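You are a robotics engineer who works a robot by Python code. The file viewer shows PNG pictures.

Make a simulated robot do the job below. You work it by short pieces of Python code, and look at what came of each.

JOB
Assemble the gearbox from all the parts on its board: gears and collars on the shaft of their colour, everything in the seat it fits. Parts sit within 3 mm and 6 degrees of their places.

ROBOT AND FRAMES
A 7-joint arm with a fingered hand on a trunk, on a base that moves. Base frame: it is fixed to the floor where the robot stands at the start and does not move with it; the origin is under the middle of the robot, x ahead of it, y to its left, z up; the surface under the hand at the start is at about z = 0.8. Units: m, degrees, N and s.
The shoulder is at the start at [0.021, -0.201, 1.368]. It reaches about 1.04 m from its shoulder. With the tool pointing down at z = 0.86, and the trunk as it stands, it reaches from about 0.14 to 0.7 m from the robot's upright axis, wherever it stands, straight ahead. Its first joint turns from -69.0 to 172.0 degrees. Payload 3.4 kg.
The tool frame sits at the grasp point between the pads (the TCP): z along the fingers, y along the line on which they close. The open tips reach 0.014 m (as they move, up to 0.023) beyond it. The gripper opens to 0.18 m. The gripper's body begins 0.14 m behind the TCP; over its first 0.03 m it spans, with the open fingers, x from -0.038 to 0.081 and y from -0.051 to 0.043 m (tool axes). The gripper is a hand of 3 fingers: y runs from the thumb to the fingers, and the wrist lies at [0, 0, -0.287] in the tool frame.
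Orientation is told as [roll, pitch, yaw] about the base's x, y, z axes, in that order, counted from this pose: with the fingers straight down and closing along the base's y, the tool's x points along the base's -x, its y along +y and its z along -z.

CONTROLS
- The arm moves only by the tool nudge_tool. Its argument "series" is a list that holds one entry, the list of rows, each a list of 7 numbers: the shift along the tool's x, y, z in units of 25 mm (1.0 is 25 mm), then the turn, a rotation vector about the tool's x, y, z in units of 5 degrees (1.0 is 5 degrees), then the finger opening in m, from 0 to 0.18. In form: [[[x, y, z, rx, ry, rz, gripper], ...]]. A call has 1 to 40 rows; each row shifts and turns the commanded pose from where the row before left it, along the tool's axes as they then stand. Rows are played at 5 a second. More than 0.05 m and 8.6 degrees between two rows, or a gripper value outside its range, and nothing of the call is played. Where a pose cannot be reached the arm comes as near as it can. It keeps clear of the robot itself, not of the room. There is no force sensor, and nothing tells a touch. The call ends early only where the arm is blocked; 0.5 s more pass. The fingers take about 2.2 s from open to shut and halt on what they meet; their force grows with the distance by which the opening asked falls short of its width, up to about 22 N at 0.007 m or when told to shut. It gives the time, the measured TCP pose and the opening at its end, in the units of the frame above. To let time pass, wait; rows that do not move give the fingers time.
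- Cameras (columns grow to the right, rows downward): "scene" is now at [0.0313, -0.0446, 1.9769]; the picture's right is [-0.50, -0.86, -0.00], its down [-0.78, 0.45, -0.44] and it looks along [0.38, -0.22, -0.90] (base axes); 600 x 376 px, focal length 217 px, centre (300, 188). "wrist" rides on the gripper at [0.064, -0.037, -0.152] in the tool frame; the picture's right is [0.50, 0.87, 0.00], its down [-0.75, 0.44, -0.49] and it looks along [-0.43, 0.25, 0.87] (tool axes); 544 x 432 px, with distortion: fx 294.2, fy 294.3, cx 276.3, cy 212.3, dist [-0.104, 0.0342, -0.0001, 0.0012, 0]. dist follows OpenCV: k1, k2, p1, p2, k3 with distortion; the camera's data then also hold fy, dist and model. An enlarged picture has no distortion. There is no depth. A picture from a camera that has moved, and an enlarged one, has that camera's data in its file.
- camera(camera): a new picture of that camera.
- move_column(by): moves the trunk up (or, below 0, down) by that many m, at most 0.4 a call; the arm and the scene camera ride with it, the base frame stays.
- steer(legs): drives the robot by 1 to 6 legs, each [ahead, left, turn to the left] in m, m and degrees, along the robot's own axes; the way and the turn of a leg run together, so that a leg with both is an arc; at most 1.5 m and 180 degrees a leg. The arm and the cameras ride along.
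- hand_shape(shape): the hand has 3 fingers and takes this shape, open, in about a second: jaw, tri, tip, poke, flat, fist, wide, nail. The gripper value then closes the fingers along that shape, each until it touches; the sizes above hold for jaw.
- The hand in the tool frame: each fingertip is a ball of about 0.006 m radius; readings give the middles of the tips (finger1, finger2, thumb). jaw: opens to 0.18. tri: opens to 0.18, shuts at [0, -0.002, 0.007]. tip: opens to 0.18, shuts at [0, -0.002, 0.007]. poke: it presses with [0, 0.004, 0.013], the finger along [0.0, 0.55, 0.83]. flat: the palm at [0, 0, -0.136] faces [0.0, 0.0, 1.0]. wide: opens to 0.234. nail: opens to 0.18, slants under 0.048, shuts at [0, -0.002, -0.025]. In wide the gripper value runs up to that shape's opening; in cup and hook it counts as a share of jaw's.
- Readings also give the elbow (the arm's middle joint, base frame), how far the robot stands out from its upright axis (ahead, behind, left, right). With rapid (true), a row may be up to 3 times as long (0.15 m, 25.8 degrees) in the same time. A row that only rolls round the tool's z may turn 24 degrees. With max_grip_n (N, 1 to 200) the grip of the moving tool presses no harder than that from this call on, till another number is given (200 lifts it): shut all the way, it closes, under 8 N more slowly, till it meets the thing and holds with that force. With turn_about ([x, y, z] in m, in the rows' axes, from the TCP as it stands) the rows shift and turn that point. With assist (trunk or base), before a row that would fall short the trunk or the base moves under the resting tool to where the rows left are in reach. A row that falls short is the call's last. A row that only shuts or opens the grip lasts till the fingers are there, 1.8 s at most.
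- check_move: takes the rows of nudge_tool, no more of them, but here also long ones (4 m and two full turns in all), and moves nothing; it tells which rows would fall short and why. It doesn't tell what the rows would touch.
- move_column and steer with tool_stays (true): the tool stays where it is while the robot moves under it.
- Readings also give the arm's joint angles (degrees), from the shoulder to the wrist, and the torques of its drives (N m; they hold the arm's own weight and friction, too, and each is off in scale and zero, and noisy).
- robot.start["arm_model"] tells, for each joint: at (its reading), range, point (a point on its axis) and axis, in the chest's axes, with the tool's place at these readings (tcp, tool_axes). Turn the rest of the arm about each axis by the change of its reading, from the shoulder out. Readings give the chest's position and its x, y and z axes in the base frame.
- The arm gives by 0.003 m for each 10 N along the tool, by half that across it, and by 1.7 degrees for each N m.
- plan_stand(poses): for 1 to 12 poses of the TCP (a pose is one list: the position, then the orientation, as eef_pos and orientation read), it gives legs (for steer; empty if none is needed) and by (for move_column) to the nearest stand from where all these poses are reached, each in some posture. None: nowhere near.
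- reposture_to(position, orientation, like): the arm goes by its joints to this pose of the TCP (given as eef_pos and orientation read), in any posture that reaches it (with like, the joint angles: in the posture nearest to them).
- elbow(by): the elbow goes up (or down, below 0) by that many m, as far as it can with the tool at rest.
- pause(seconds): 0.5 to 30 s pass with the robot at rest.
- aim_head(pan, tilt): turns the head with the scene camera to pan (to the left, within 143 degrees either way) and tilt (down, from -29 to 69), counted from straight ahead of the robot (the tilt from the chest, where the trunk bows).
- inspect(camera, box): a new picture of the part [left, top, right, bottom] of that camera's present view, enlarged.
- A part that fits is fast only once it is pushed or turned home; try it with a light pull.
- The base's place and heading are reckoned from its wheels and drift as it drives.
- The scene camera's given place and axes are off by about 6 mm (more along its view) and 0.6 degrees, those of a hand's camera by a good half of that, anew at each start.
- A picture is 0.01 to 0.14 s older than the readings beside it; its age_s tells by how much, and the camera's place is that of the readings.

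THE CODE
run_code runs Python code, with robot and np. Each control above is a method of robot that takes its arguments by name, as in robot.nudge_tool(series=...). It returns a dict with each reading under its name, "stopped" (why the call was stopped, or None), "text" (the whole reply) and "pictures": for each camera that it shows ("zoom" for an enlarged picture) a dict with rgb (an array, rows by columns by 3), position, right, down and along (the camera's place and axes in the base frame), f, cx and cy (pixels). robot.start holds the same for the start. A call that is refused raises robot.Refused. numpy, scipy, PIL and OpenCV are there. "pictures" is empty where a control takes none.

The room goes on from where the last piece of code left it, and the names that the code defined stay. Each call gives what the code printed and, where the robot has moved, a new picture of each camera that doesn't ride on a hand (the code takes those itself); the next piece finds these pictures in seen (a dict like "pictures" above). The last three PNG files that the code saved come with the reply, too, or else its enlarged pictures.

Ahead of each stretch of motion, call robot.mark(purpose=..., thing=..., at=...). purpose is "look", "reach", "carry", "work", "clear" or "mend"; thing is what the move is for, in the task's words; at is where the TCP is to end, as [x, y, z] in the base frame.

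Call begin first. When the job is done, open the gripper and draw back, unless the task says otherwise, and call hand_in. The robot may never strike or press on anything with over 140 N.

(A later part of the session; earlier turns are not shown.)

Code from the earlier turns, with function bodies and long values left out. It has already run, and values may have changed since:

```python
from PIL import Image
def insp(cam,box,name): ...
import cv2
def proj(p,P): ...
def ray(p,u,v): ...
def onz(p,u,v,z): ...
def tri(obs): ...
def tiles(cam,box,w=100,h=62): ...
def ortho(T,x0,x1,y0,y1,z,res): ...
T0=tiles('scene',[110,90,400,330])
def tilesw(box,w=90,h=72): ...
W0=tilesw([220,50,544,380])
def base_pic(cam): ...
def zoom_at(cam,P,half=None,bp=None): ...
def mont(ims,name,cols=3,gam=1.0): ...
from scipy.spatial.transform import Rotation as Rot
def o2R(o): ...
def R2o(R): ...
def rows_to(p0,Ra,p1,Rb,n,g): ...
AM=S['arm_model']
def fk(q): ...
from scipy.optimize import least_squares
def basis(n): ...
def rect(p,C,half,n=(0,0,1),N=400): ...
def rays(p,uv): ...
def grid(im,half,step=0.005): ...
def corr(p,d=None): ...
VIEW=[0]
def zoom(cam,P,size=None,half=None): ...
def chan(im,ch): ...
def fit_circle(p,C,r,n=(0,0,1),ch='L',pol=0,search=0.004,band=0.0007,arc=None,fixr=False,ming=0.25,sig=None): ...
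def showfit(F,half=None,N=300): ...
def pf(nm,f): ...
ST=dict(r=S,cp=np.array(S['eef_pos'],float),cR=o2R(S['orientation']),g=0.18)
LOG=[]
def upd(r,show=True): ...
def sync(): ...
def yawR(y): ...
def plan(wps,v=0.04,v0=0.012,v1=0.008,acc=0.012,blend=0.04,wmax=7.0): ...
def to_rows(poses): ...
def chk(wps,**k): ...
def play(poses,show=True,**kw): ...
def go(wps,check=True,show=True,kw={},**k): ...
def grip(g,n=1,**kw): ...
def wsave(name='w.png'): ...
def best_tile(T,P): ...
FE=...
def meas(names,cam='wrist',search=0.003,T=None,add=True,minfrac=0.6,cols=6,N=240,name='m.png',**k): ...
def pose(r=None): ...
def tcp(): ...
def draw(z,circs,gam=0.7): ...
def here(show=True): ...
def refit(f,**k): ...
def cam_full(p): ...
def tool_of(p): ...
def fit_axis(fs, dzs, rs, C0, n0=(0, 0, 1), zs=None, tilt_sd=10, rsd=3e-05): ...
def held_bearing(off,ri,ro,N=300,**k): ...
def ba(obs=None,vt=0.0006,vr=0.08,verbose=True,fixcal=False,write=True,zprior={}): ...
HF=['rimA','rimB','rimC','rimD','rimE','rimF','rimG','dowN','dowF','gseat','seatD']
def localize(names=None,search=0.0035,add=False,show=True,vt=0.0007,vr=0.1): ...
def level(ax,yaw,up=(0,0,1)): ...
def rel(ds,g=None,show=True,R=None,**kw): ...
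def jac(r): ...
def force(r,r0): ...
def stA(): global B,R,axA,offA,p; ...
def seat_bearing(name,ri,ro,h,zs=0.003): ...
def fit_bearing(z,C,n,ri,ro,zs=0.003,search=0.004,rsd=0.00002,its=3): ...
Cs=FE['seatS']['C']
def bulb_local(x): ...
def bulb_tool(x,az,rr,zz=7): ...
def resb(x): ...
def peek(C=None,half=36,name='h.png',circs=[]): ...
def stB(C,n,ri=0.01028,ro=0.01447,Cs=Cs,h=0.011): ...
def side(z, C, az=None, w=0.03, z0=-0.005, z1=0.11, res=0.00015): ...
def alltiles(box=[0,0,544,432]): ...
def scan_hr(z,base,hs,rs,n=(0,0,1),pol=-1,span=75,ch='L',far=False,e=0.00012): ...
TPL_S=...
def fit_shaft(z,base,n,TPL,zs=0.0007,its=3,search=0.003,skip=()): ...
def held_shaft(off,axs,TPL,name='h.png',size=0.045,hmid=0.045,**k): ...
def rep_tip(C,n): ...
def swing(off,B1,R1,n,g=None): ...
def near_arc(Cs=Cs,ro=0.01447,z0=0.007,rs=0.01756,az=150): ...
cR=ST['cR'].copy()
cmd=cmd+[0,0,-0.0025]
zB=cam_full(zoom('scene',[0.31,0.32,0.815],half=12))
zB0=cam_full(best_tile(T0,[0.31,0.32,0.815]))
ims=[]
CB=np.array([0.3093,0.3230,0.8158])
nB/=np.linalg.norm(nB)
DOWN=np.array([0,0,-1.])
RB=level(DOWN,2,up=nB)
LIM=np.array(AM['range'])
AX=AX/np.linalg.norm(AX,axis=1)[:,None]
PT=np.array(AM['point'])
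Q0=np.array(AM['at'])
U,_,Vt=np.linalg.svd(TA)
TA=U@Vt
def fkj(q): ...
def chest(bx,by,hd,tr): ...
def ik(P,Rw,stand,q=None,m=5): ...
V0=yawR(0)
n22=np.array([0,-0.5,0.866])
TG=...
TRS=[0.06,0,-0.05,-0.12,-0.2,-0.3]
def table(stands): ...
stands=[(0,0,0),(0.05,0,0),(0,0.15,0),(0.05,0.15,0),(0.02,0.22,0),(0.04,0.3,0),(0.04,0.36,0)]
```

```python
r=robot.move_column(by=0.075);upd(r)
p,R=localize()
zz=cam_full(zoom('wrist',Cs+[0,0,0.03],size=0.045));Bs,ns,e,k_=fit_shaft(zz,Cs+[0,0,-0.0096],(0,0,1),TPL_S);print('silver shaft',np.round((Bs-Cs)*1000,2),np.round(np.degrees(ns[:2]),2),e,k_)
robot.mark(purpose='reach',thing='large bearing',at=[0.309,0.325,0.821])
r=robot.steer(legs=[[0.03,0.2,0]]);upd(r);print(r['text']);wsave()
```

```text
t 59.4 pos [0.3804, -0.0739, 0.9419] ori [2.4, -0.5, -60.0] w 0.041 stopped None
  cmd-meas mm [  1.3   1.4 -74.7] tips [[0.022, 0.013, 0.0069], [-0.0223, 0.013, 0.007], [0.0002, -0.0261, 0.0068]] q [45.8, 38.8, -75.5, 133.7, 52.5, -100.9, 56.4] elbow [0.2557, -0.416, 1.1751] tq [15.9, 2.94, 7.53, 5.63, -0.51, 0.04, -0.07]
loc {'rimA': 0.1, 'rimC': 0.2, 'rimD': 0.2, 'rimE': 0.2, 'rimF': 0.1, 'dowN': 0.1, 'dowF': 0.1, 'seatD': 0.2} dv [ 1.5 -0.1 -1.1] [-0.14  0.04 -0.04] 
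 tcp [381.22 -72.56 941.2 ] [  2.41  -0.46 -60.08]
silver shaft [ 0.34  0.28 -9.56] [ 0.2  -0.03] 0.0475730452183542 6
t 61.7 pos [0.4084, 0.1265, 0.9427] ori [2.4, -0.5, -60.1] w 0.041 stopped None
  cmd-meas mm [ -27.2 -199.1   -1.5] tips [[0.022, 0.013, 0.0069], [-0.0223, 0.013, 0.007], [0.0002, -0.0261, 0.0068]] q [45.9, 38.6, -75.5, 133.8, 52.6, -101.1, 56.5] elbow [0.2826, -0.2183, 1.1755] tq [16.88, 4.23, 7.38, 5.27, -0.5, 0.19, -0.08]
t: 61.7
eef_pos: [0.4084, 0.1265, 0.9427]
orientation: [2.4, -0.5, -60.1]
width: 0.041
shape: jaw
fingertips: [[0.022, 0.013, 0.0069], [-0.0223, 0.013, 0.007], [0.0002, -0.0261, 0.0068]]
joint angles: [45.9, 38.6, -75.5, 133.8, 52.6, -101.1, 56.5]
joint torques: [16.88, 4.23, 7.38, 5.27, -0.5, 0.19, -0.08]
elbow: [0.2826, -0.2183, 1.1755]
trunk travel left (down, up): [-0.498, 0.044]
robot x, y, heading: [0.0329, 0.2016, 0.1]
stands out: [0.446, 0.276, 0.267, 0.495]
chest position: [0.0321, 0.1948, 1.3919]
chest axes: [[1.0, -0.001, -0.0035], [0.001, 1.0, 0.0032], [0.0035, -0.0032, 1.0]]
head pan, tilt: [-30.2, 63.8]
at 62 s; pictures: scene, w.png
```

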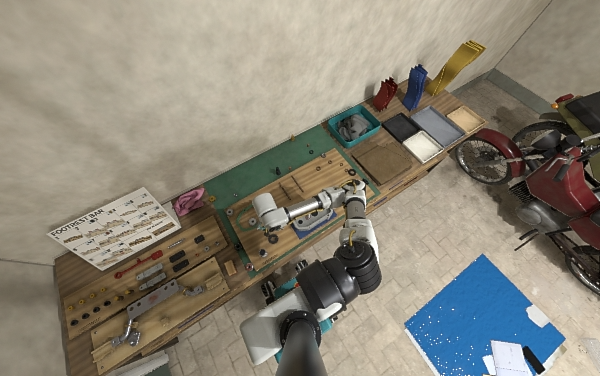

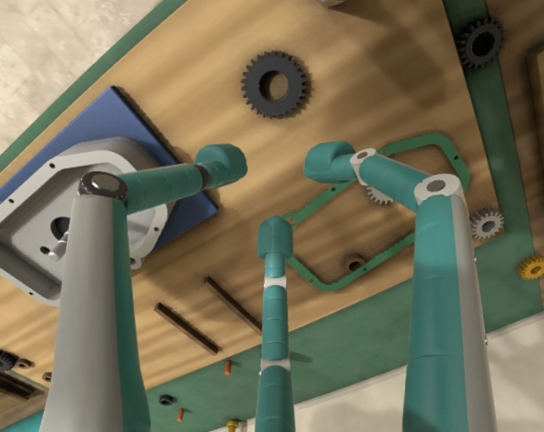

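```python
WT=np.zeros(3)
def toW(p):
    Rz=Rot.from_euler('z',WT[2]).as_matrix();p=dict(p)
    p['position']=Rz@p['position']+[WT[0],WT[1],0]
    for k in('right','down','along'): p[k]=Rz@p[k]
    return p
def base_pic(cam): return toW(robot.camera(camera=cam)['pictures'][cam])
_za=zoom_at
def zoom_at(cam,P,half=None,bp=None): return toW(_za(cam,P,half,bp))
def alltiles(box=[0,0,544,432]):
    T=[toW(t) for t in tilesw(box)]
    for t in T: t['cam']='wrist';t['view']=('wrist',VIEW[0])
    return T
def register(names=None,search=0.008,cams=('wrist','scene')):
    global WT
    names=names or HF+['s24','ring1','s15'];fs=[]
    for cam in cams:
        bp=base_pic(cam);bp['cam']=cam;bp=corr(bp);H,W=bp['rgb'].shape[:2]
        for nm in names:
            F=FE[nm];C=np.array(F['C']);u,v=proj(bp,C)
            if (C-bp['position'])@bp['along']<0.05 or not(8<u<W-8 and 8<v<H-8) or (cam=='scene' and not nm.startswith('rim') and nm not in('ring1','s15')): continue
            z=zoom(cam,C,size=F['r']*1.3+search+0.003)
            try: f=fit_circle(z,C,F['r'],ch=F['ch'],pol=F['pol'],search=search,band=0.0006,ming=0.12)
            except Exception: continue
            f['name']=nm
            if f['frac']>0.72 and abs(f['r']-F['r'])<0.0003+0.015*F['r']: fs.append(f);print(cam,nm,np.round((f['C']-C)[:2]*1000,1),end='; ')
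    A=np.array([f['C'][:2] for f in fs]);B_=np.array([FE[f['name']]['C'][:2] for f in fs]);w=np.array([1/0.0005 if f['pic']['cam']=='wrist' else 1/0.0012 for f in fs]);c=B_.mean(0)
    def res(x):
        R2=np.array([[np.cos(x[2]),-np.sin(x[2])],[np.sin(x[2]),np.cos(x[2])]]);return np.concatenate([(((A-c)@R2.T+c+x[:2]-B_)*w[:,None]).ravel(),[x[2]/np.radians(0.5)]])
    x=least_squares(res,np.zeros(3),x_scale=[.001,.001,.002],loss='soft_l1').x;R2=np.array([[np.cos(x[2]),-np.sin(x[2])],[np.sin(x[2]),np.cos(x[2])]])
    WT=np.array(list(R2@(WT[:2]-c)+c+x[:2])+[WT[2]+x[2]]);print('\nshift',np.round(x[:2]*1000,1),round(np.degrees(x[2]),2),'res',np.round(np.abs(res(x)).max(),1))
import warnings;warnings.filterwarnings('ignore')
register();p,R=localize();W2=alltiles()
zB=cam_full(zoom('scene',CB,half=12))
CB2,nB2,e,f1,f2=fit_bearing(zB,CB,nB,0.0114,0.0168,zs=0.001,search=0.006,rsd=0.0005,its=4);print(np.round(CB2*1000,2),np.round(np.degrees(np.arcsin(nB2[:2])),2),e,f1['frac'],f2['frac'])
mont([draw(zB,[(CB2,0.0168,nB2)])],'m.png',cols=1)
print(chk([([0.34,0.30,0.94],level(DOWN,-20,up=nB),0.055),(CB+0.06*nB,RB,0.055),(CB+0.006*nB,RB)]))
```

```text
wrist rimA [-2.  -4.3]; wrist rimD [-2.6 -3.5]; wrist rimE [-2.6 -3. ]; wrist rimG [-1.9 -2.7]; wrist gseat [-2.3 -3.7]; 
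shift [2.3 3.4] 0.01 res 1.7
loc {'rimA': 0.2, 'rimD': 0.2, 'rimE': 0.2, 'rimG': 0.3, 'gseat': 0.3} dv [-1.7  0.3  1.5] [0.02 0.07 0.02] 
 tcp [411.73 128.1  942.63] [  2.41  -0.53 -60.  ]
[311.15 326.43 814.53] [-1.18 23.88] 0.08556528782320513 1.0 1.0
every row is in reach
at 62 s; pictures: scene, m.png
```

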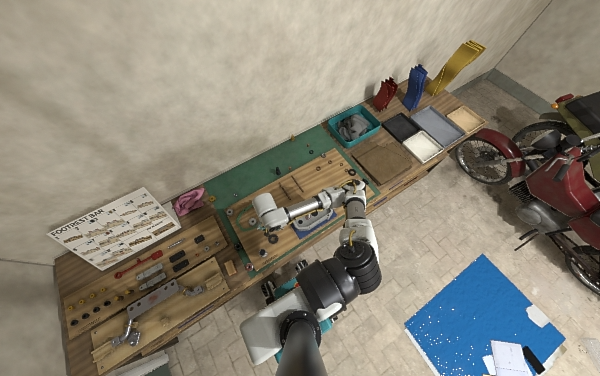

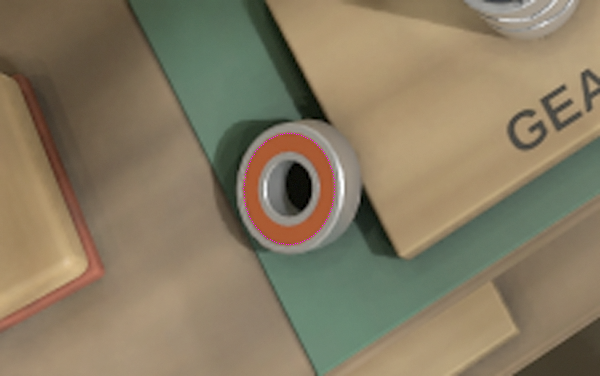

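```python
CB=np.array([0.3102,0.3248,0.8153])
r=go([([0.35,0.30,0.945],level(DOWN,-20,up=nB),0.052),(CB+0.09*nB,RB,0.052),(CB+0.045*nB,RB,0.052)])
cmd=ST['cp'].copy();p,R=here();wsave();REF=LOG[-1]
z=cam_full(zoom('wrist',CB,size=0.03));CB3,nB3,e,f1,f2=fit_bearing(z,CB,nB,0.0116,0.0165,zs=0.0005,search=0.005,rsd=0.001,its=4)
print(np.round(CB3*1000,2),np.round(np.degrees(np.arcsin(nB3[:2])),2),e,f1['frac'],f2['frac'],f1['r'],f2['r'])
fo=fit_circle(z,CB3-0.001*nB3,0.02,n=nB3,pol=-1,search=0,band=0.001,arc=[-60,110]);pf('outer',fo)
mont([draw(z,[(CB3,f2['r'],nB3),(CB3-0.001*nB3,0.02,nB3),(CB3-0.011*nB3,0.02,nB3),(CB3,0.0085,nB3),(CB3-0.0115*nB3,0.0085,nB3)])],'m.png',cols=1)
```

```text
t 64.8 pos [0.3089, 0.3415, 0.8591] ori [-23.7, -0.4, 1.9] w 0.0523 stopped None
  cmd-meas mm [ 0.4  1.2 -2.5] tips [[0.0273, 0.0158, 0.0066], [-0.0282, 0.0168, 0.0071], [0.0005, -0.0321, 0.007]] q [69.3, -14.8, -116.8, 97.1, 77.0, -94.0, 27.1] elbow [0.3851, 0.1242, 1.2517] tq [17.33, -4.31, 8.92, 2.68, -0.3, -0.16, -0.11]
tcp [310.18 344.42 857.6 ] [-23.72  -0.39   1.99]
[309.89 324.61 815.49] [-1.15 24.1 ] 0.054345889147700645 1.0 1.0 0.011334976981412477 0.01704074227296433
outer [310.03 324.28 814.54] r 20.05 rms 0.055 frac 0.92
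at 65 s; pictures: scene, w.png, m.png
```

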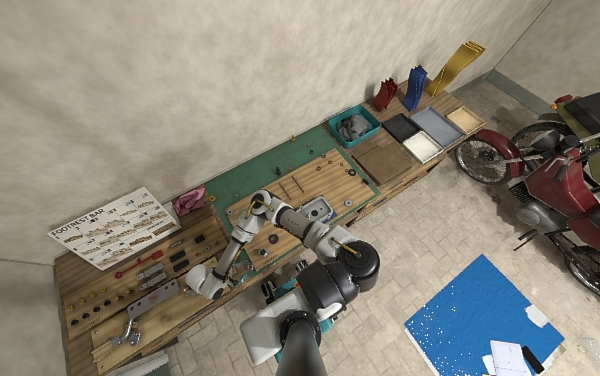

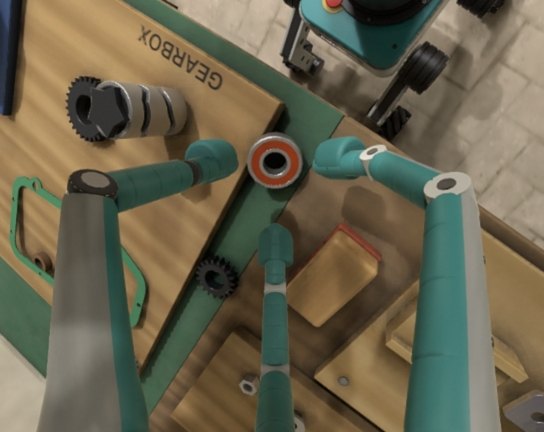

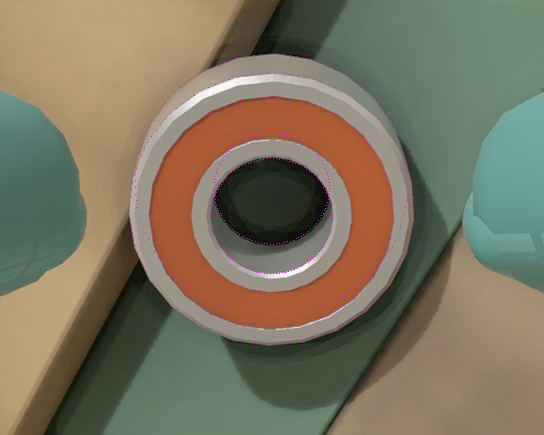

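```python
W3=alltiles()
nG=nB3+np.array([0,-0.015,0]);nG/=np.linalg.norm(nG);RG=level(DOWN,2,up=nG);pg=CB3+0.0063*nB3
r=go([(pg+0.012*nB3,RG,0.049),(pg,RG,0.047)],v1=0.005)
cmd=ST['cp'].copy();p,R=here();print('short',np.round((p-cmd)*1000,2),force(LOG[-1],REF))
RI,RO=0.01133,0.01702
def held_b(off,ax,ri,ro,zs=0.002):
    p,R=ST['cp'],ST['cR'];z=cam_full(zoom('wrist',p+R@off,size=0.028));p,R=tool_of(z)
    C,n,e,f1,f2=fit_bearing(z,p+R@off,R@ax,ri,ro,zs=zs,search=0.003,rsd=0.00003)
    Image.fromarray(draw(z,[(C,ro,n),(C,ri,n)])).save('h.png')
    print('in hand mm',np.round(R.T@(C-p)*1000,2),'axis deg',np.round(np.degrees(R.T@n)[:2],2),'rms',round(e,3),round(f1['frac'],2),round(f2['frac'],2))
    return R.T@(C-p),R.T@n
offB,axB=held_b(R.T@(CB3-p),R.T@nB3,RI,RO)
```

```text
t 66.1 pos [0.3071, 0.3227, 0.8217] ori [-23.1, -0.6, 2.0] w 0.0464 stopped None
  cmd-meas mm [ 2.7  4.5 -0.5] tips [[0.0253, 0.0145, 0.0076], [-0.0269, 0.0154, 0.007], [-0.0003, -0.0299, 0.0077]] q [67.7, -13.2, -120.8, 97.0, 74.0, -90.3, 27.2] elbow [0.3817, 0.1107, 1.2343] tq [18.03, -4.46, 8.16, 3.33, -0.23, -0.15, -0.09]
tcp [309.52 326.61 820.63] [-23.14  -0.48   1.92]
short [-0.24 -0.57 -0.61] [0.2 0.2 0.1]
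in hand mm [-0.31  0.62  5.57] axis deg [-0.27  0.85] rms 0.058 1.0 1.0
at 66 s; pictures: scene, h.png
```

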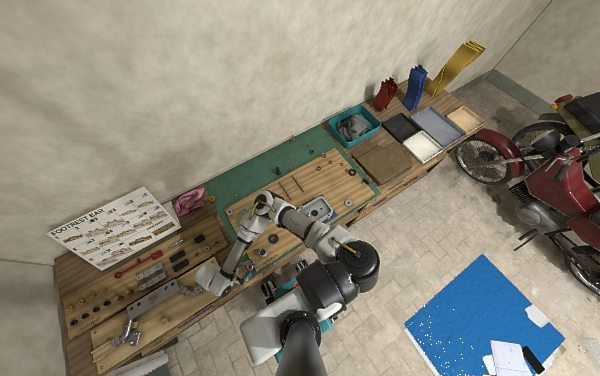

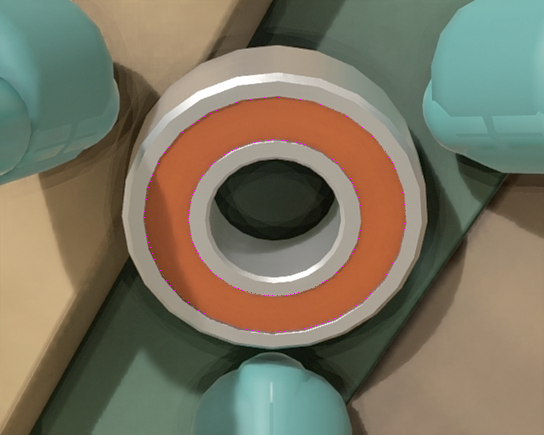

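```python
d=nB3*0.9
r=play([(p+d/1000,R,0.047),(p+d/1000,R,0.0)],max_grip_n=12)
r=grip(0.0)
p,R=here();offB,axB=held_b(offB,axB,RI,RO)
```

```text
t 67.2 pos [0.3074, 0.3228, 0.8215] ori [-23.1, -0.6, 2.0] w 0.0355 stopped None
  cmd-meas mm [ 2.1  4.2 -0.1] tips [[0.0207, 0.0121, 0.0071], [-0.0214, 0.0123, 0.0067], [0.0, -0.0221, 0.0071]] q [67.7, -13.2, -120.8, 96.9, 74.0, -90.2, 27.2] elbow [0.3826, 0.1127, 1.2367] tq [17.74, -4.24, 8.38, 3.26, -0.27, -0.22, -0.07]
t 68.0 pos [0.3075, 0.3229, 0.8216] ori [-23.1, -0.6, 2.0] w 0.0361 stopped None
  cmd-meas mm [ 2.   4.1 -0.2] tips [[0.0214, 0.0135, 0.0072], [-0.0214, 0.0123, 0.0067], [-0.0001, -0.0222, 0.0061]] q [67.7, -13.2, -120.8, 96.9, 74.0, -90.3, 27.2] elbow [0.3826, 0.1127, 1.2367] tq [18.29, -5.26, 8.83, 3.01, -0.3, -0.25, -0.09]
tcp [309.86 326.82 820.5 ] [-23.14  -0.45   1.92]
in hand mm [-0.31  1.98  4.47] axis deg [0.33 2.01] rms 0.058 1.0 1.0
at 68 s; pictures: scene, h.png
```

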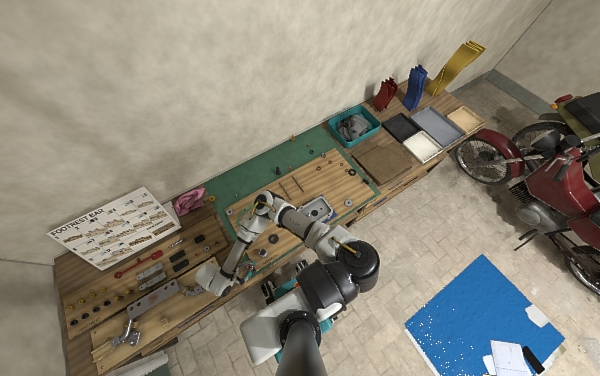

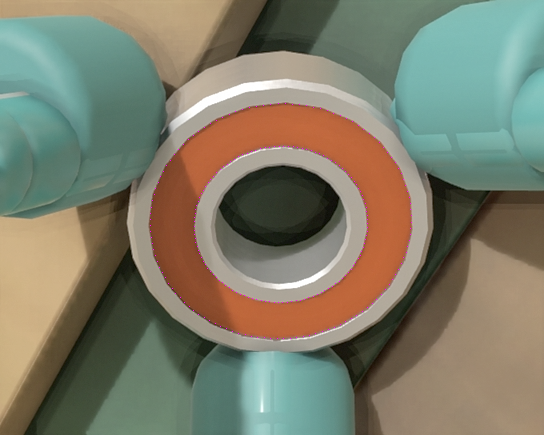

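```python
SB=FE['seatB']['C'].copy();YH=2.84
robot.mark(purpose='carry',thing='large bearing',at=[0.3846,-0.113,0.853])
Rg=level(axB,YH);pg=SB+[0,0,0.012+0.03]-Rg@offB
r=go([(p+0.05*nB3,R),([0.35,0.29,0.945],level(axB,YH,up=(0,0.26,0.966))),([0.395,0.05,0.945],Rg),([pg[0],pg[1],0.94],Rg),(pg,Rg)],v0=0.006,blend=0.025)
cmd=ST['cp'].copy();p,R=localize();print('short',np.round((p-cmd)*1000,2));wsave()
offB,axB=held_b(offB,axB,RI,RO)
def rep(off,ax,h,T):
    B=p+R@(off-h*ax);print('bottom - target',np.round((B-T)*1000,2),'axis',np.round(np.degrees(R@ax)[:2],2));return B
B=rep(offB,axB,0.012,SB)
```

```text
t 72.7 pos [0.3828, -0.1182, 0.8856] ori [1.7, 0.2, 2.8] w 0.0343 stopped None
  cmd-meas mm [ 1.7  2.8 -1.6] tips [[0.0214, 0.0135, 0.0072], [-0.0195, 0.0131, 0.007], [0.0001, -0.0206, 0.0072]] q [77.8, 74.2, -119.4, 131.7, 58.4, -62.0, -26.9] elbow [0.1744, -0.3671, 1.3547] tq [12.47, 4.03, 7.7, 3.83, -0.4, 0.0, -0.03]
loc {'rimA': 0.3, 'rimB': 1.2, 'rimC': 0.2, 'rimD': 0.1, 'rimE': 0.1, 'rimG': 0.3, 'dowN': 0.5, 'dowF': 0.2, 'gseat': 0.3, 'seatD': 0.2} dv [-0.9 -0.8 -1. ] [0.09 0.01 0.04] 
 tcp [ 385.49 -117.02  884.44] [1.66 0.44 2.86]
short [ 1.03 -1.62  0.4 ]
in hand mm [-0.52  2.31  4.82] axis deg [-0.02  1.15] rms 0.05 1.0 1.0
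bottom - target [ 1.11 -1.2  30.05] axis [ 0.48 -0.49]
at 73 s; pictures: scene, w.png, h.png
```

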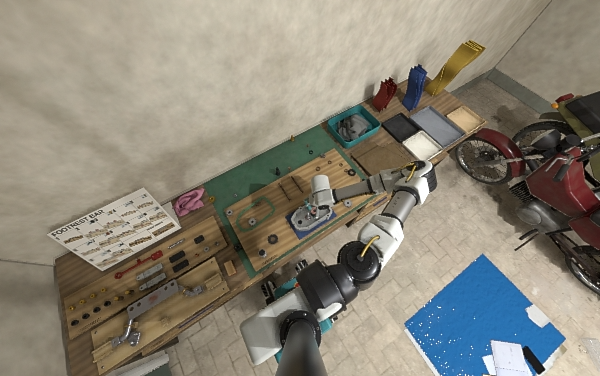

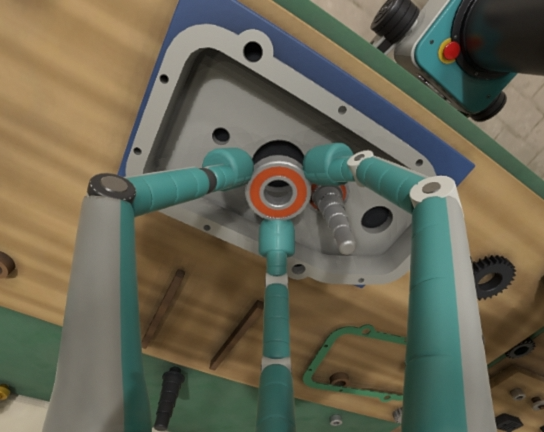

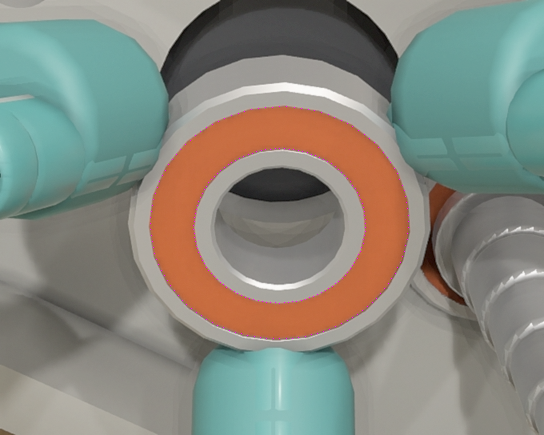

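```python
z=cam_full(zoom('wrist',SB,size=0.028));f=fit_circle(z,SB,0.02003,pol=1,search=0,band=0.0006,arc=[160,265],fixr=True);pf('seatB',f);print(np.round((f['C']-SB)*1000,2))
m=meas(['rimB'],search=0.002,add=False,band=0.0005);g=fit_circle(cam_full(m['rimB']['pic']),FE['rimB']['C'],0.00255,pol=1,search=0.002);print(np.round((g['C']-FE['rimB']['C'])*1000,2),g['r']);FE['rimB']['C']=g['C'];FE['rimB']['r']=g['r']
Rg=level(axB,YH);pg=SB+[0,0,0.012+0.003]-Rg@offB
r=go([(pg+[0,0,0.014],Rg),(pg,Rg)],v1=0.004,v=0.012)
cmd=ST['cp'].copy();p,R=localize();print('short',np.round((p-cmd)*1000,2));REF=LOG[-1]
offB,axB=held_b(offB,axB,RI,RO);B=rep(offB,axB,0.012,SB)
```

```text
seatB [ 384.63 -113.27  837.64] r 20.03 rms 0.029 frac 1.0
[-0.   -0.02  0.  ]
rimB [ 367.76 -200.59  861.56] r 2.54 rms 0.009 frac 0.78
      d [0.73 1.64 0.  ]
[0.03 0.03 0.  ] 0.0025428384185106154
t 73.9 pos [0.3812, -0.1151, 0.8584] ori [1.5, -0.1, 2.8] w 0.0349 stopped None
  cmd-meas mm [ 3.  -0.6 -1. ] tips [[0.0201, 0.0124, 0.0068], [-0.0208, 0.0119, 0.0074], [-0.0002, -0.0217, 0.0062]] q [74.4, 72.2, -120.2, 129.3, 54.3, -59.2, -24.8] elbow [0.1834, -0.3579, 1.3394] tq [12.29, 3.92, 6.91, 3.81, -0.46, 0.19, -0.03]
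loc {'rimA': 0.4, 'rimB': 0.1, 'rimC': 0.2, 'rimD': 0.1, 'rimG': 0.3, 'dowN': 0.4, 'dowF': 0.2, 'seatD': 0.2} dv [-1.4 -2.  -0.9] [0.1  0.06 0.03] 
 tcp [ 383.82 -114.76  857.57] [1.46 0.07 2.84]
short [-0.41  0.92  0.16]
in hand mm [-0.67  2.12  4.71] axis deg [-0.29  0.94] rms 0.052 1.0 1.0
bottom - target [-0.34  0.87  3.28] axis [ 0.39 -0.5 ]
at 74 s; pictures: scene, m.png, h.png
```

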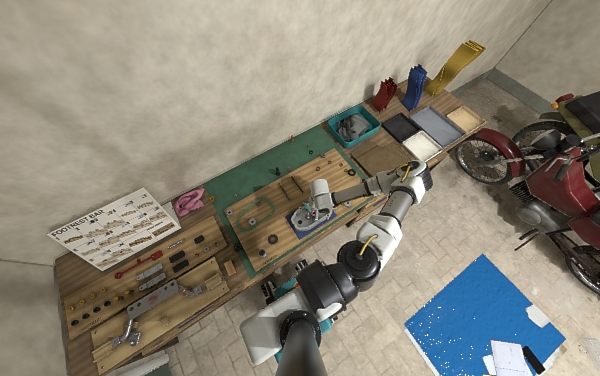

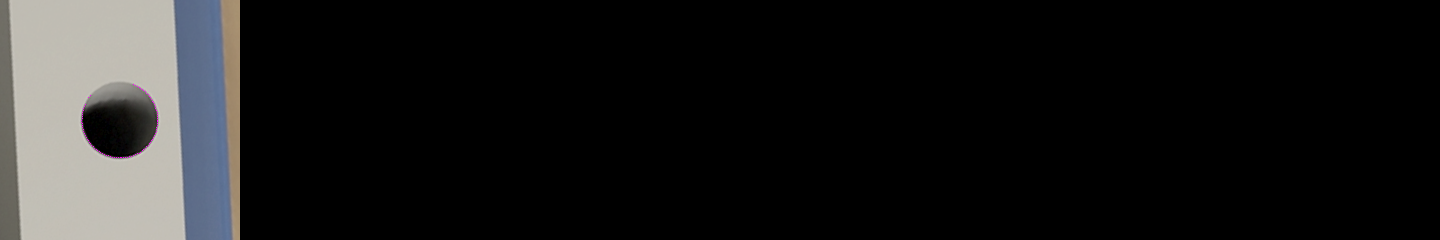

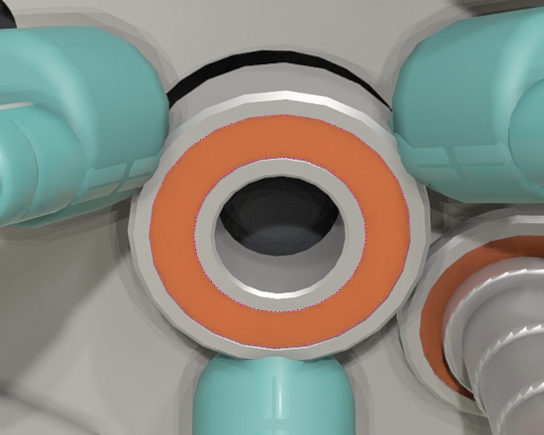

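```python
d=(SB-B)*1000
r=rel([[d[0],d[1],-1.3],[d[0],d[1],-3.0],[d[0],d[1],-4.6],[d[0],d[1],d[2]-2.7]]);cmd=ST['cp'].copy()
p,R=localize();print(force(LOG[-1],REF),'short',np.round((p-cmd)*1000,2))
offB,axB=held_b(offB,axB,RI,RO);B=rep(offB,axB,0.012,SB)
```

```text
t 75.1 pos [0.3822, -0.1171, 0.8544] ori [1.3, -0.2, 2.9] w 0.0352 stopped None
  cmd-meas mm [ 2.   1.5 -2.8] tips [[0.0201, 0.0124, 0.0068], [-0.0208, 0.0119, 0.0074], [-0.0002, -0.0217, 0.0062]] q [77.2, 71.6, -123.6, 129.1, 54.2, -58.3, -24.1] elbow [0.1885, -0.3599, 1.3392] tq [12.04, 2.42, 6.0, 3.92, -0.14, 0.6, 0.02]
loc {'rimA': 0.4, 'rimB': 0.1, 'rimC': 0.3, 'rimD': 0.2, 'rimG': 0.3, 'dowN': 0.4, 'dowF': 0.2, 'seatD': 0.2} dv [-1.1 -3.  -0. ] [-0.01  0.1  -0.02] 
 tcp [ 384.13 -115.71  853.51] [1.22 0.01 2.89]
[ 0.1 -1.7  3. ] short [-0.04 -0.08  1.93]
in hand mm [-0.77  2.02  4.62] axis deg [-0.48  1.01] rms 0.053 1.0 1.0
bottom - target [ 0.05 -0.26 -0.7 ] axis [ 0.5  -0.18]
at 75 s; pictures: scene, h.png
```

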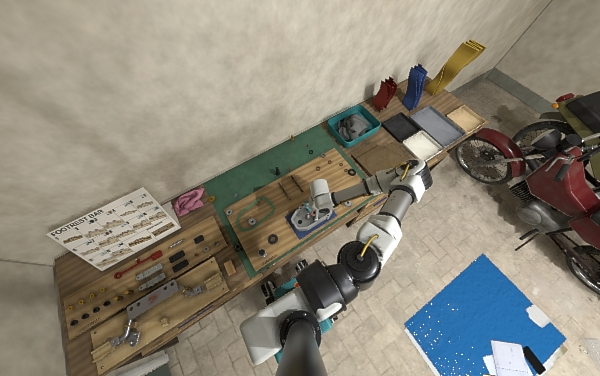

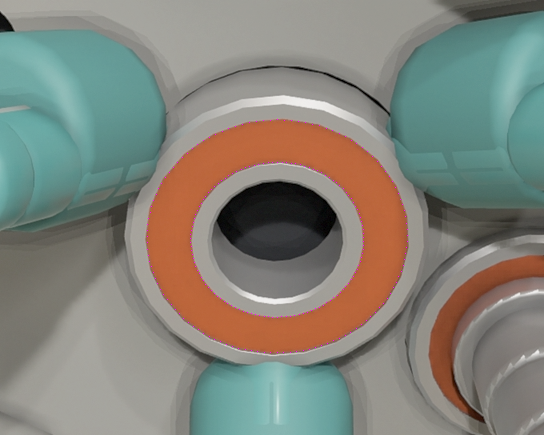

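```python
r=rel([[0.2,0.7,0.5],[0.35,1.4,1.0],[0.35,1.4,1.0],[0.35,1.4,1.0]],g=0.038);cmd=cmd+np.array([0.35,1.4,1.0])/1000
p,R=localize();print(force(LOG[-1],REF),'short',np.round((p-cmd)*1000,2))
offB,axB=held_b(offB,axB,RI,RO);B=rep(offB,axB,0.012,SB)
```

```text
t 76.6 pos [0.3818, -0.1146, 0.8558] ori [1.4, -0.1, 2.8] w 0.0389 stopped None
  cmd-meas mm [ 2.7  0.3 -1.3] tips [[0.022, 0.0138, 0.0064], [-0.0215, 0.0143, 0.0067], [0.0, -0.0233, 0.0074]] q [77.3, 71.5, -123.6, 129.1, 54.4, -58.2, -24.1] elbow [0.1898, -0.3571, 1.3408] tq [12.77, 3.55, 7.14, 3.26, -0.56, 0.32, -0.01]
loc {'rimA': 0.4, 'rimB': 0.1, 'rimC': 0.3, 'rimD': 0.1, 'rimG': 0.3, 'dowN': 0.3, 'dowF': 0.2, 'seatD': 0.1} dv [-2.1 -1.1 -0.8] [ 0.07  0.05 -0.05] 
 tcp [ 384.35 -114.36  853.67] [1.39 0.06 2.84]
[-0.9 -0.2  1. ] short [-0.16 -0.13  1.08]
in hand mm [-0.64  2.01  4.86] axis deg [-1.04  1.3 ] rms 0.053 1.0 1.0
bottom - target [ 0.02  1.06 -0.77] axis [ 1.1  -0.04]
at 77 s; pictures: scene, h.png
```

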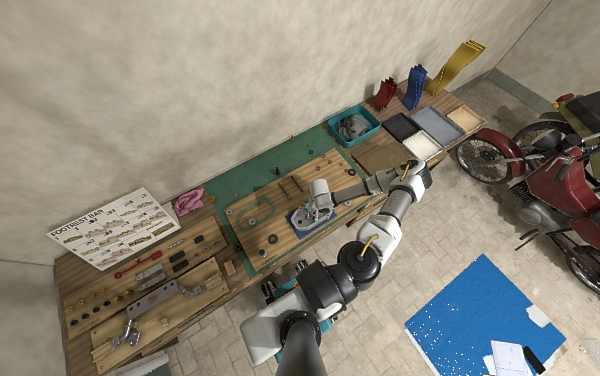

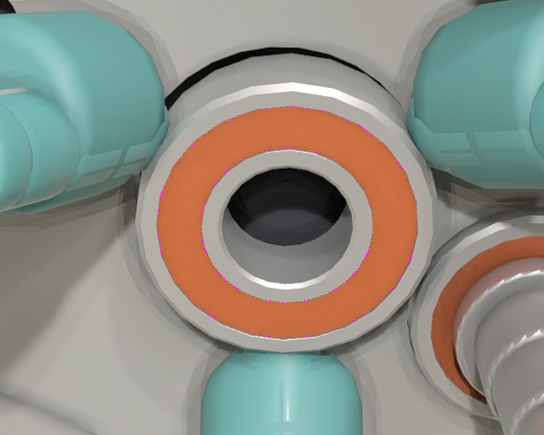

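```python
RI,RO=0.01127,0.01692
offB,axB=held_b(offB,axB,RI,RO);B=rep(offB,axB,0.012,SB);d=(SB-B)*1000
r=rel([[d[0],d[1],2.5],[d[0],d[1],1.0],[d[0],d[1],-0.8]]);cmd=cmd+np.array([d[0],d[1],-0.8])/1000
p,R=localize();print(force(LOG[-1],REF),'short',np.round((p-cmd)*1000,2))
offB,axB=held_b(offB,axB,RI,RO);B=rep(offB,axB,0.012,SB)
```

```text
in hand mm [-0.28  1.79  3.97] axis deg [-1.03  1.3 ] rms 0.053 1.0 1.0
bottom - target [-0.33  0.8   0.11] axis [ 1.1  -0.04]
t 77.8 pos [0.3837, -0.1152, 0.8547] ori [1.3, -0.1, 2.8] w 0.0375 stopped None
  cmd-meas mm [ 1.   0.  -1.8] tips [[0.022, 0.0129, 0.0075], [-0.0216, 0.0136, 0.0066], [0.0, -0.0233, 0.0074]] q [77.2, 71.4, -123.5, 129.0, 54.4, -58.3, -24.0] elbow [0.1898, -0.3571, 1.3408] tq [12.45, 2.44, 6.65, 3.41, -0.46, 0.56, -0.02]
loc {'rimA': 0.4, 'rimB': 0.1, 'rimC': 0.3, 'rimD': 0.1, 'rimG': 0.3, 'dowN': 0.3, 'dowF': 0.3, 'seatD': 0.2} dv [-1.8 -1.1 -1.3] [0.15 0.08 0.01] 
 tcp [ 384.93 -114.99  853.76] [1.27 0.04 2.81]
[-1.1 -1.1  3. ] short [0.08 0.04 1.97]
in hand mm [-0.42  1.67  4.24] axis deg [-0.43  0.97] rms 0.052 1.0 1.0
bottom - target [ 0.53  0.11 -0.08] axis [ 0.48 -0.28]
at 78 s; pictures: scene, h.png
```

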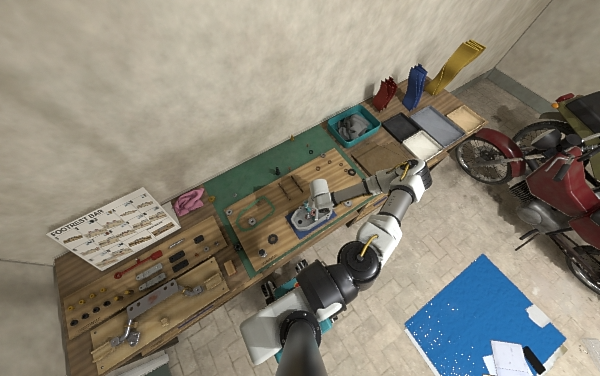

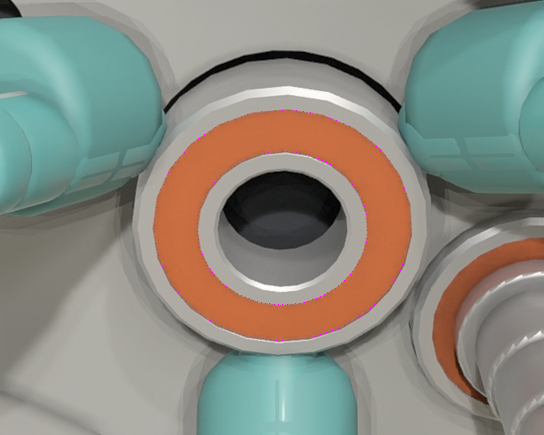

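```python
r=rel([[-0.3,-0.05,-0.3],[-0.6,-0.1,-0.5],[-0.95,-0.2,-0.7]]);cmd=cmd+np.array([-0.95,-0.2,-0.7])/1000
p,R=localize();print(force(LOG[-1],REF),'short',np.round((p-cmd)*1000,2))
offB,axB=held_b(offB,axB,RI,RO);B=rep(offB,axB,0.012,SB)
```

```text
t 78.5 pos [0.3837, -0.1153, 0.8546] ori [1.2, -0.3, 2.8] w 0.0377 stopped None
  cmd-meas mm [ 0.3  0.1 -1.5] tips [[0.022, 0.0129, 0.0075], [-0.0216, 0.0136, 0.0066], [0.0, -0.0233, 0.0074]] q [77.1, 71.5, -123.5, 129.0, 54.2, -58.4, -24.0] elbow [0.1898, -0.3571, 1.3408] tq [10.65, 3.66, 6.03, 3.34, -0.18, 0.48, -0.01]
loc {'rimA': 0.4, 'rimB': 0.1, 'rimC': 0.3, 'rimD': 0.1, 'rimG': 0.3, 'dowN': 0.3, 'dowF': 0.1, 'seatD': 0.3} dv [-1.6 -1.1 -1.2] [ 0.15  0.05 -0.01] 
 tcp [ 384.98 -115.    853.68] [ 1.18 -0.08  2.86]
[-0.3 -1.   5.1] short [1.09 0.23 2.59]
in hand mm [-0.37  1.74  4.2 ] axis deg [-0.07  0.91] rms 0.051 1.0 1.0
bottom - target [ 0.63  0.14 -0.12] axis [-0.   -0.26]
at 79 s; pictures: scene, h.png
```

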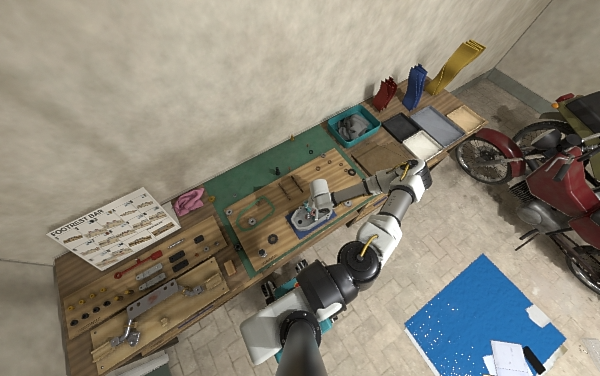

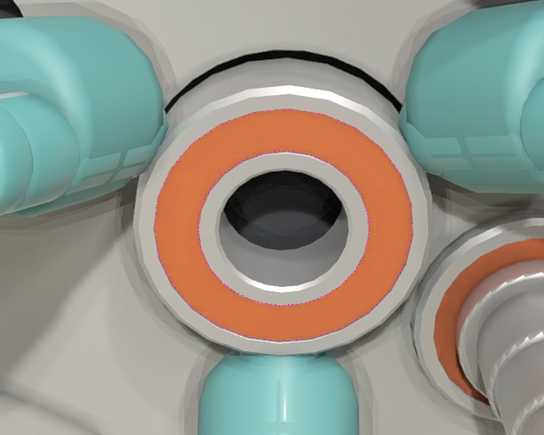

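```python
r=rel([[0.42,0.25,4.6],[0.42,0.25,3.4],[0.42,0.25,2.0]]);cmd=cmd+np.array([0.42,0.25,2.0])/1000
p,R=localize();print(force(LOG[-1],REF),'short',np.round((p-cmd)*1000,2))
offB,axB=held_b(offB,axB,RI,RO);B=rep(offB,axB,0.012,SB)
```

```text
t 79.7 pos [0.3834, -0.1149, 0.8546] ori [1.6, -0.1, 3.0] w 0.0378 stopped None
  cmd-meas mm [2.  0.1 1.1] tips [[0.022, 0.0129, 0.0075], [-0.0216, 0.0136, 0.0066], [0.0, -0.0233, 0.0074]] q [77.0, 71.6, -123.3, 129.1, 54.3, -58.2, -24.2] elbow [0.1884, -0.3583, 1.3437] tq [11.5, 4.09, 6.24, 3.79, -0.26, 0.12, -0.01]
loc {'rimA': 0.4, 'rimB': 0.1, 'rimC': 0.3, 'rimD': 0.1, 'rimG': 0.3, 'dowN': 0.3, 'dowF': 0.2, 'seatD': 0.2} dv [-1.5 -2.2 -1.2] [0.12 0.02 0.  ] 
 tcp [ 384.75 -114.63  853.73] [ 1.43 -0.01  2.86]
[0.6 0.  1.3] short [0.44 0.36 0.64]
in hand mm [-0.28  1.77  4.13] axis deg [-1.49  0.88] rms 0.053 1.0 1.0
bottom - target [-0.    0.61  0.01] axis [ 1.51 -0.48]
at 80 s; pictures: scene, h.png
```

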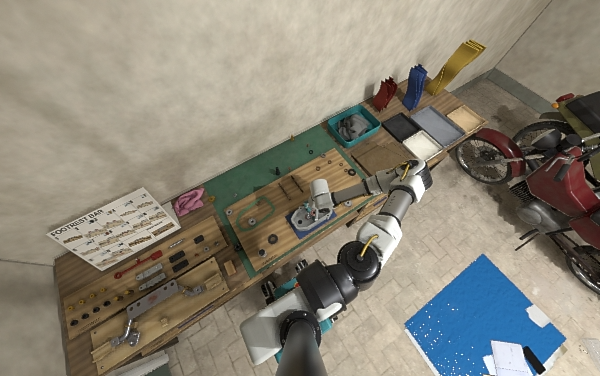

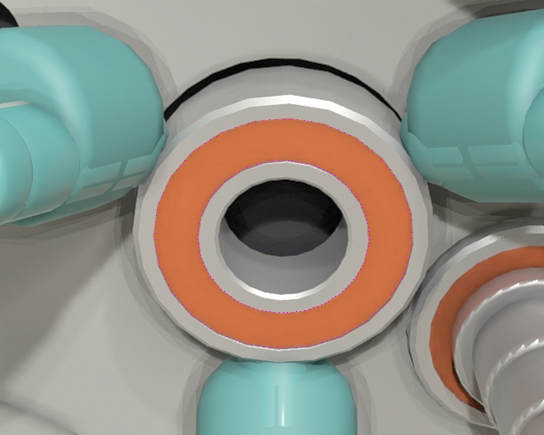

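```python
r=grip(0.048);p,R=localize()
C5,n5=stB(SB+[0,0,0.006],(0,0,1),ri=RI,ro=RO,Cs=SB,h=0.012)
```

```text
t 81.0 pos [0.3819, -0.1157, 0.8539] ori [1.3, 0.0, 3.0] w 0.0469 stopped None
  cmd-meas mm [ 2.9  1.1 -0.2] tips [[0.0243, 0.0156, 0.0065], [-0.0242, 0.0137, 0.0072], [-0.0004, -0.0299, 0.007]] q [77.0, 71.6, -123.4, 129.2, 54.2, -58.4, -24.1] elbow [0.1884, -0.3583, 1.3437] tq [11.89, 4.34, 6.03, 3.16, -0.04, 0.07, 0.0]
loc {'rimA': 0.4, 'rimB': 0.1, 'rimC': 0.3, 'rimD': 0.1, 'rimG': 0.3, 'dowN': 0.3, 'dowF': 0.2, 'seatD': 0.3} dv [-1.7 -1.3 -0.7] [ 0.05  0.01 -0.02] 
 tcp [ 383.94 -114.59  853.85] [1.28 0.05 2.86]
top [-0.25 -1.56  7.89] tilt [  0.02 -11.01] 0.05 1.0 1.0 bottom [-0.25  0.73 -3.89]
at 81 s; pictures: scene, h.png
```

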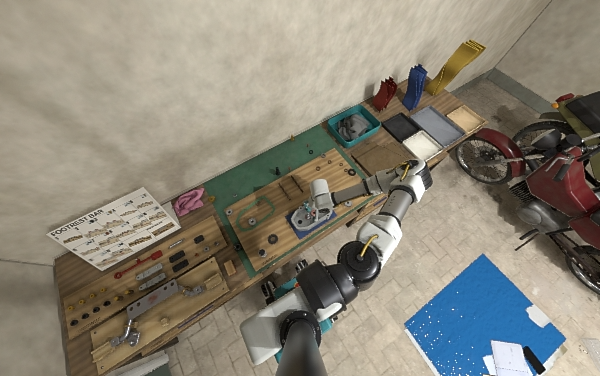

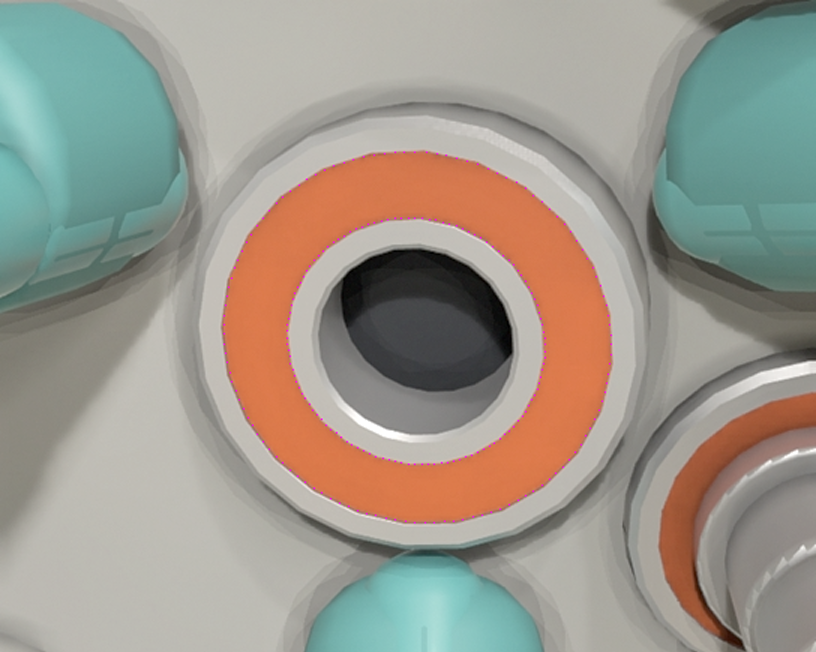

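```python
F5=(C5.copy(),n5.copy())
robot.mark(purpose='reach',thing='black shaft',at=[0.7265,-0.0635,0.838])
bs=np.array([0.7265,-0.0635,0.7973])
r=go([([p[0],p[1],0.94],yawR(YH),0.048),([0.68,-0.07,0.93],None,0.042),([bs[0],bs[1],0.905],None,0.042)],v0=0.008,blend=0.02)
cmd=ST['cp'].copy();p,R=here();print('short',np.round((p-cmd)*1000,2));wsave();W4=alltiles()
zz=cam_full(zoom('wrist',bs+[0,0,0.04],half=50))
ft=fit_circle(zz,bs+[0,0,0.078],0.0083,pol=1,search=0.004,arc=[-60,125],band=0.0005);pf('top',ft)
zs_=cam_full(zoom('scene',bs+[0,0,0.04],half=14))
mont([draw(zz,[(ft['C'],ft['r'])]),draw(zs_,[(ft['C'],ft['r']),(ft['C']-[0,0,0.066],0.015)])],'m.png',cols=2)
```

```text
t 84.2 pos [0.7252, -0.0637, 0.9059] ori [0.2, 0.0, 3.0] w 0.0415 stopped None
  cmd-meas mm [ 1.3  0.2 -0.9] tips [[0.0235, 0.0141, 0.008], [-0.0234, 0.0126, 0.007], [-0.0006, -0.0271, 0.007]] q [81.1, 29.5, -106.4, 63.2, 92.3, -67.8, -58.7] elbow [0.3929, -0.1637, 1.3302] tq [28.16, 1.79, 7.21, -0.36, -0.46, 0.13, -0.02]
tcp [728.   -61.52 906.03] [0.19 0.09 3.1 ]
short [1.5  1.98 1.03]
top [729.03 -59.84 875.3 ] r 8.31 rms 0.048 frac 0.91
at 84 s; pictures: scene, w.png, m.png
```

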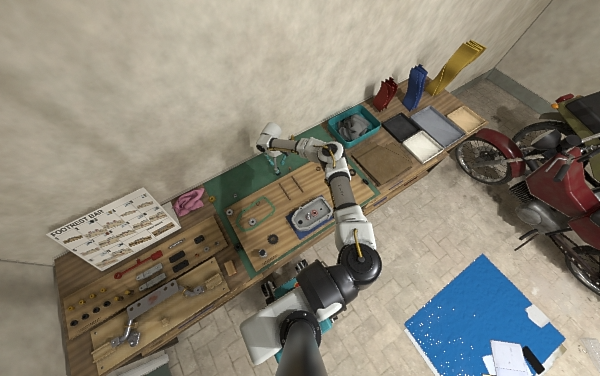

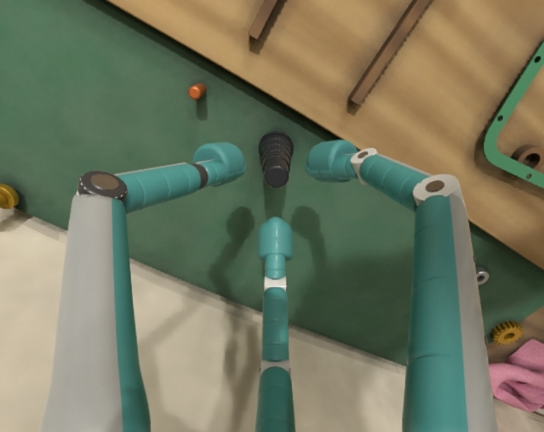

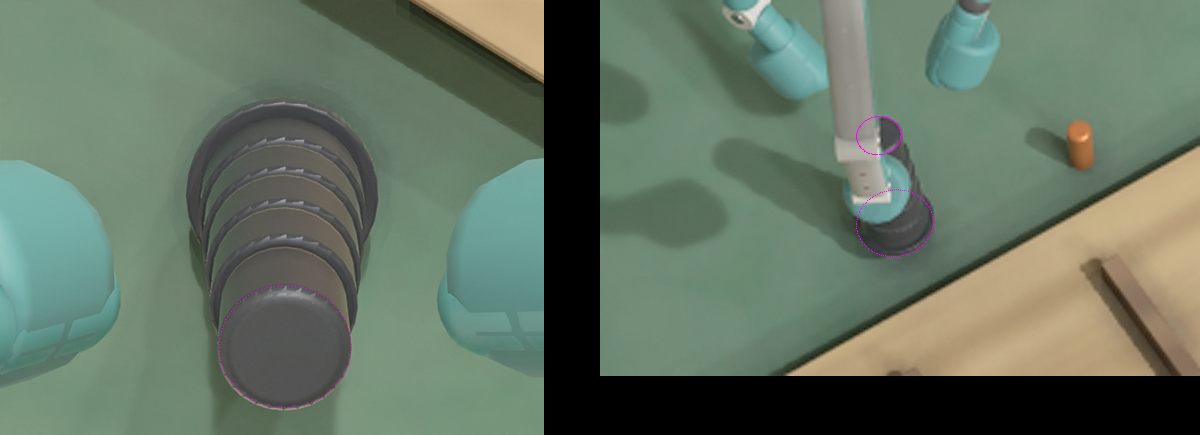

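```python
zb=cam_full(best_tile(W0,[0.728,-0.062,0.85]))
f0=fit_circle(zb,[0.7275,-0.0625,0.8753],0.0083,pol=1,search=0.004,arc=[-40,140],band=0.0006);pf('top w0',f0)
X,er=tri([(zb,*proj(zb,f0['C'])),(zz,*proj(zz,ft['C']))]);print(np.round(X*1000,2),er)
ft=fit_circle(zz,X,0.0083,pol=1,search=0.002,arc=[-60,125],band=0.0005);pf('top',ft)
base=np.array([ft['C'][0],ft['C'][1],0.7973]);TPL_B=[]
for h0,r0,pol in((0.0635,0.0084,-1),(0.0515,0.0099,-1),(0.0395,0.0109,-1),(0.0275,0.0119,-1),(0.0155,0.0129,-1),(0.012,0.015,1)):
    h,r_,g=scan_hr(zz,base,h0+np.arange(-0.003,0.003,0.0001),r0+np.arange(-0.0008,0.0008,0.00004),pol=pol);TPL_B.append((h,r_,pol,False));print(round(h*1000,2),round(r_*1000,2),round(g,2))
TPL_B.append((X[2]-0.7973,ft['r'],0,True))
mont([draw(zz,[(base+[0,0,t[0]],t[1]) for t in TPL_B],gam=0.5)],'m.png',cols=1)
```

```text
top w0 [728.3  -62.57 875.3 ] r 7.74 rms 0.085 frac 1.0
[730.36 -59.39 872.5 ] [0.00040522777955389184, 0.0004052277795539879]
top [730.   -59.19 872.5 ] r 8.43 rms 0.049 frac 0.91
61.0 8.56 4.9
48.8 10.06 4.23
36.9 11.14 3.56
24.5 12.1 2.76
12.5 12.86 2.76
12.3 14.96 3.38
at 84 s; pictures: m.png
```

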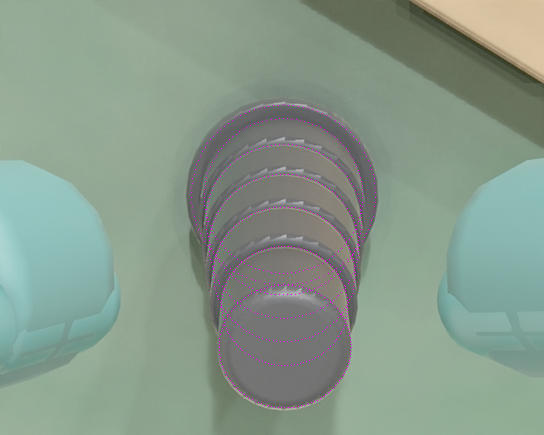

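View /workdir/runs/start0/m.png

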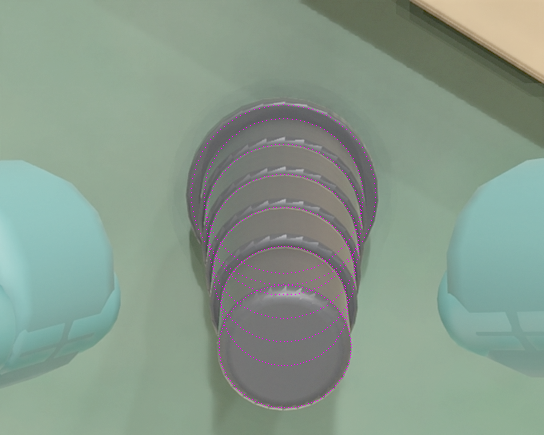

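```python
base=np.array([0.72903,-0.05984,0.7973])
def mk_tpl(z,base,spec,dh=0.002):
    T=[]
    for h0,r0,pol in spec:
        h,r_,g=scan_hr(z,base,h0+np.arange(-dh,dh,0.0001),r0+np.arange(-0.0004,0.0004,0.00003),pol=pol,ch='L' if h0>0.014 else 'G');T.append((h,r_,pol,False));print(round(h*1000,2),round(r_*1000,2),round(g,2),end=' | ')
    print();return T
specB=((0.0635,0.0084,-1),(0.0515,0.0099,-1),(0.0395,0.0109,-1),(0.0275,0.0119,-1),(0.012,0.015,1))
T1=mk_tpl(zz,base,specB)
r=go([([base[0],base[1],0.86],yawR(YH),0.040),([base[0],base[1],0.8378],yawR(YH),0.038)])
cmd=ST['cp'].copy();p,R=here();print('short',np.round((p-cmd)*1000,2))
z2=cam_full(zoom('wrist',base+[0,0,0.045],half=85))
ft2=fit_circle(z2,base+[0,0,0.078],0.0083,pol=1,search=0.003,arc=[-60,125],band=0.0005);pf('top',ft2)
base2=np.array([ft2['C'][0],ft2['C'][1],0.7973]);T2=mk_tpl(z2,base2,specB)
mont([draw(z2,[(base2+[0,0,t[0]],t[1]) for t in T2]+[(ft2['C'],ft2['r'])],gam=0.5)],'h.png',cols=1)
```

```text
64.1 8.45 4.93 | 52.0 9.92 4.25 | 40.3 10.98 3.59 | 28.1 11.92 2.79 | 13.1 15.11 2.96 | 
t 86.3 pos [0.7281, -0.0616, 0.8392] ori [0.0, -0.2, 2.6] w 0.0382 stopped None
  cmd-meas mm [ 0.9  1.8 -1.4] tips [[0.0224, 0.0132, 0.0073], [-0.0215, 0.0123, 0.0072], [0.0002, -0.0259, 0.0072]] q [75.0, 24.1, -107.2, 52.9, 92.4, -62.8, -62.3] elbow [0.3969, -0.1324, 1.2868] tq [29.06, 2.49, 6.86, -0.98, -0.45, -0.04, -0.03]
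tcp [728.84 -60.02 838.38] [-0.04 -0.18  2.55]
short [-0.19 -0.18  0.58]
top [727.73 -61.03 875.3 ] r 8.28 rms 0.049 frac 1.0
63.9 8.45 4.81 | 52.0 9.98 4.42 | 40.0 10.98 4.06 | 27.8 11.92 3.67 | 13.6 15.14 2.69 |
at 86 s; pictures: scene, h.png
```

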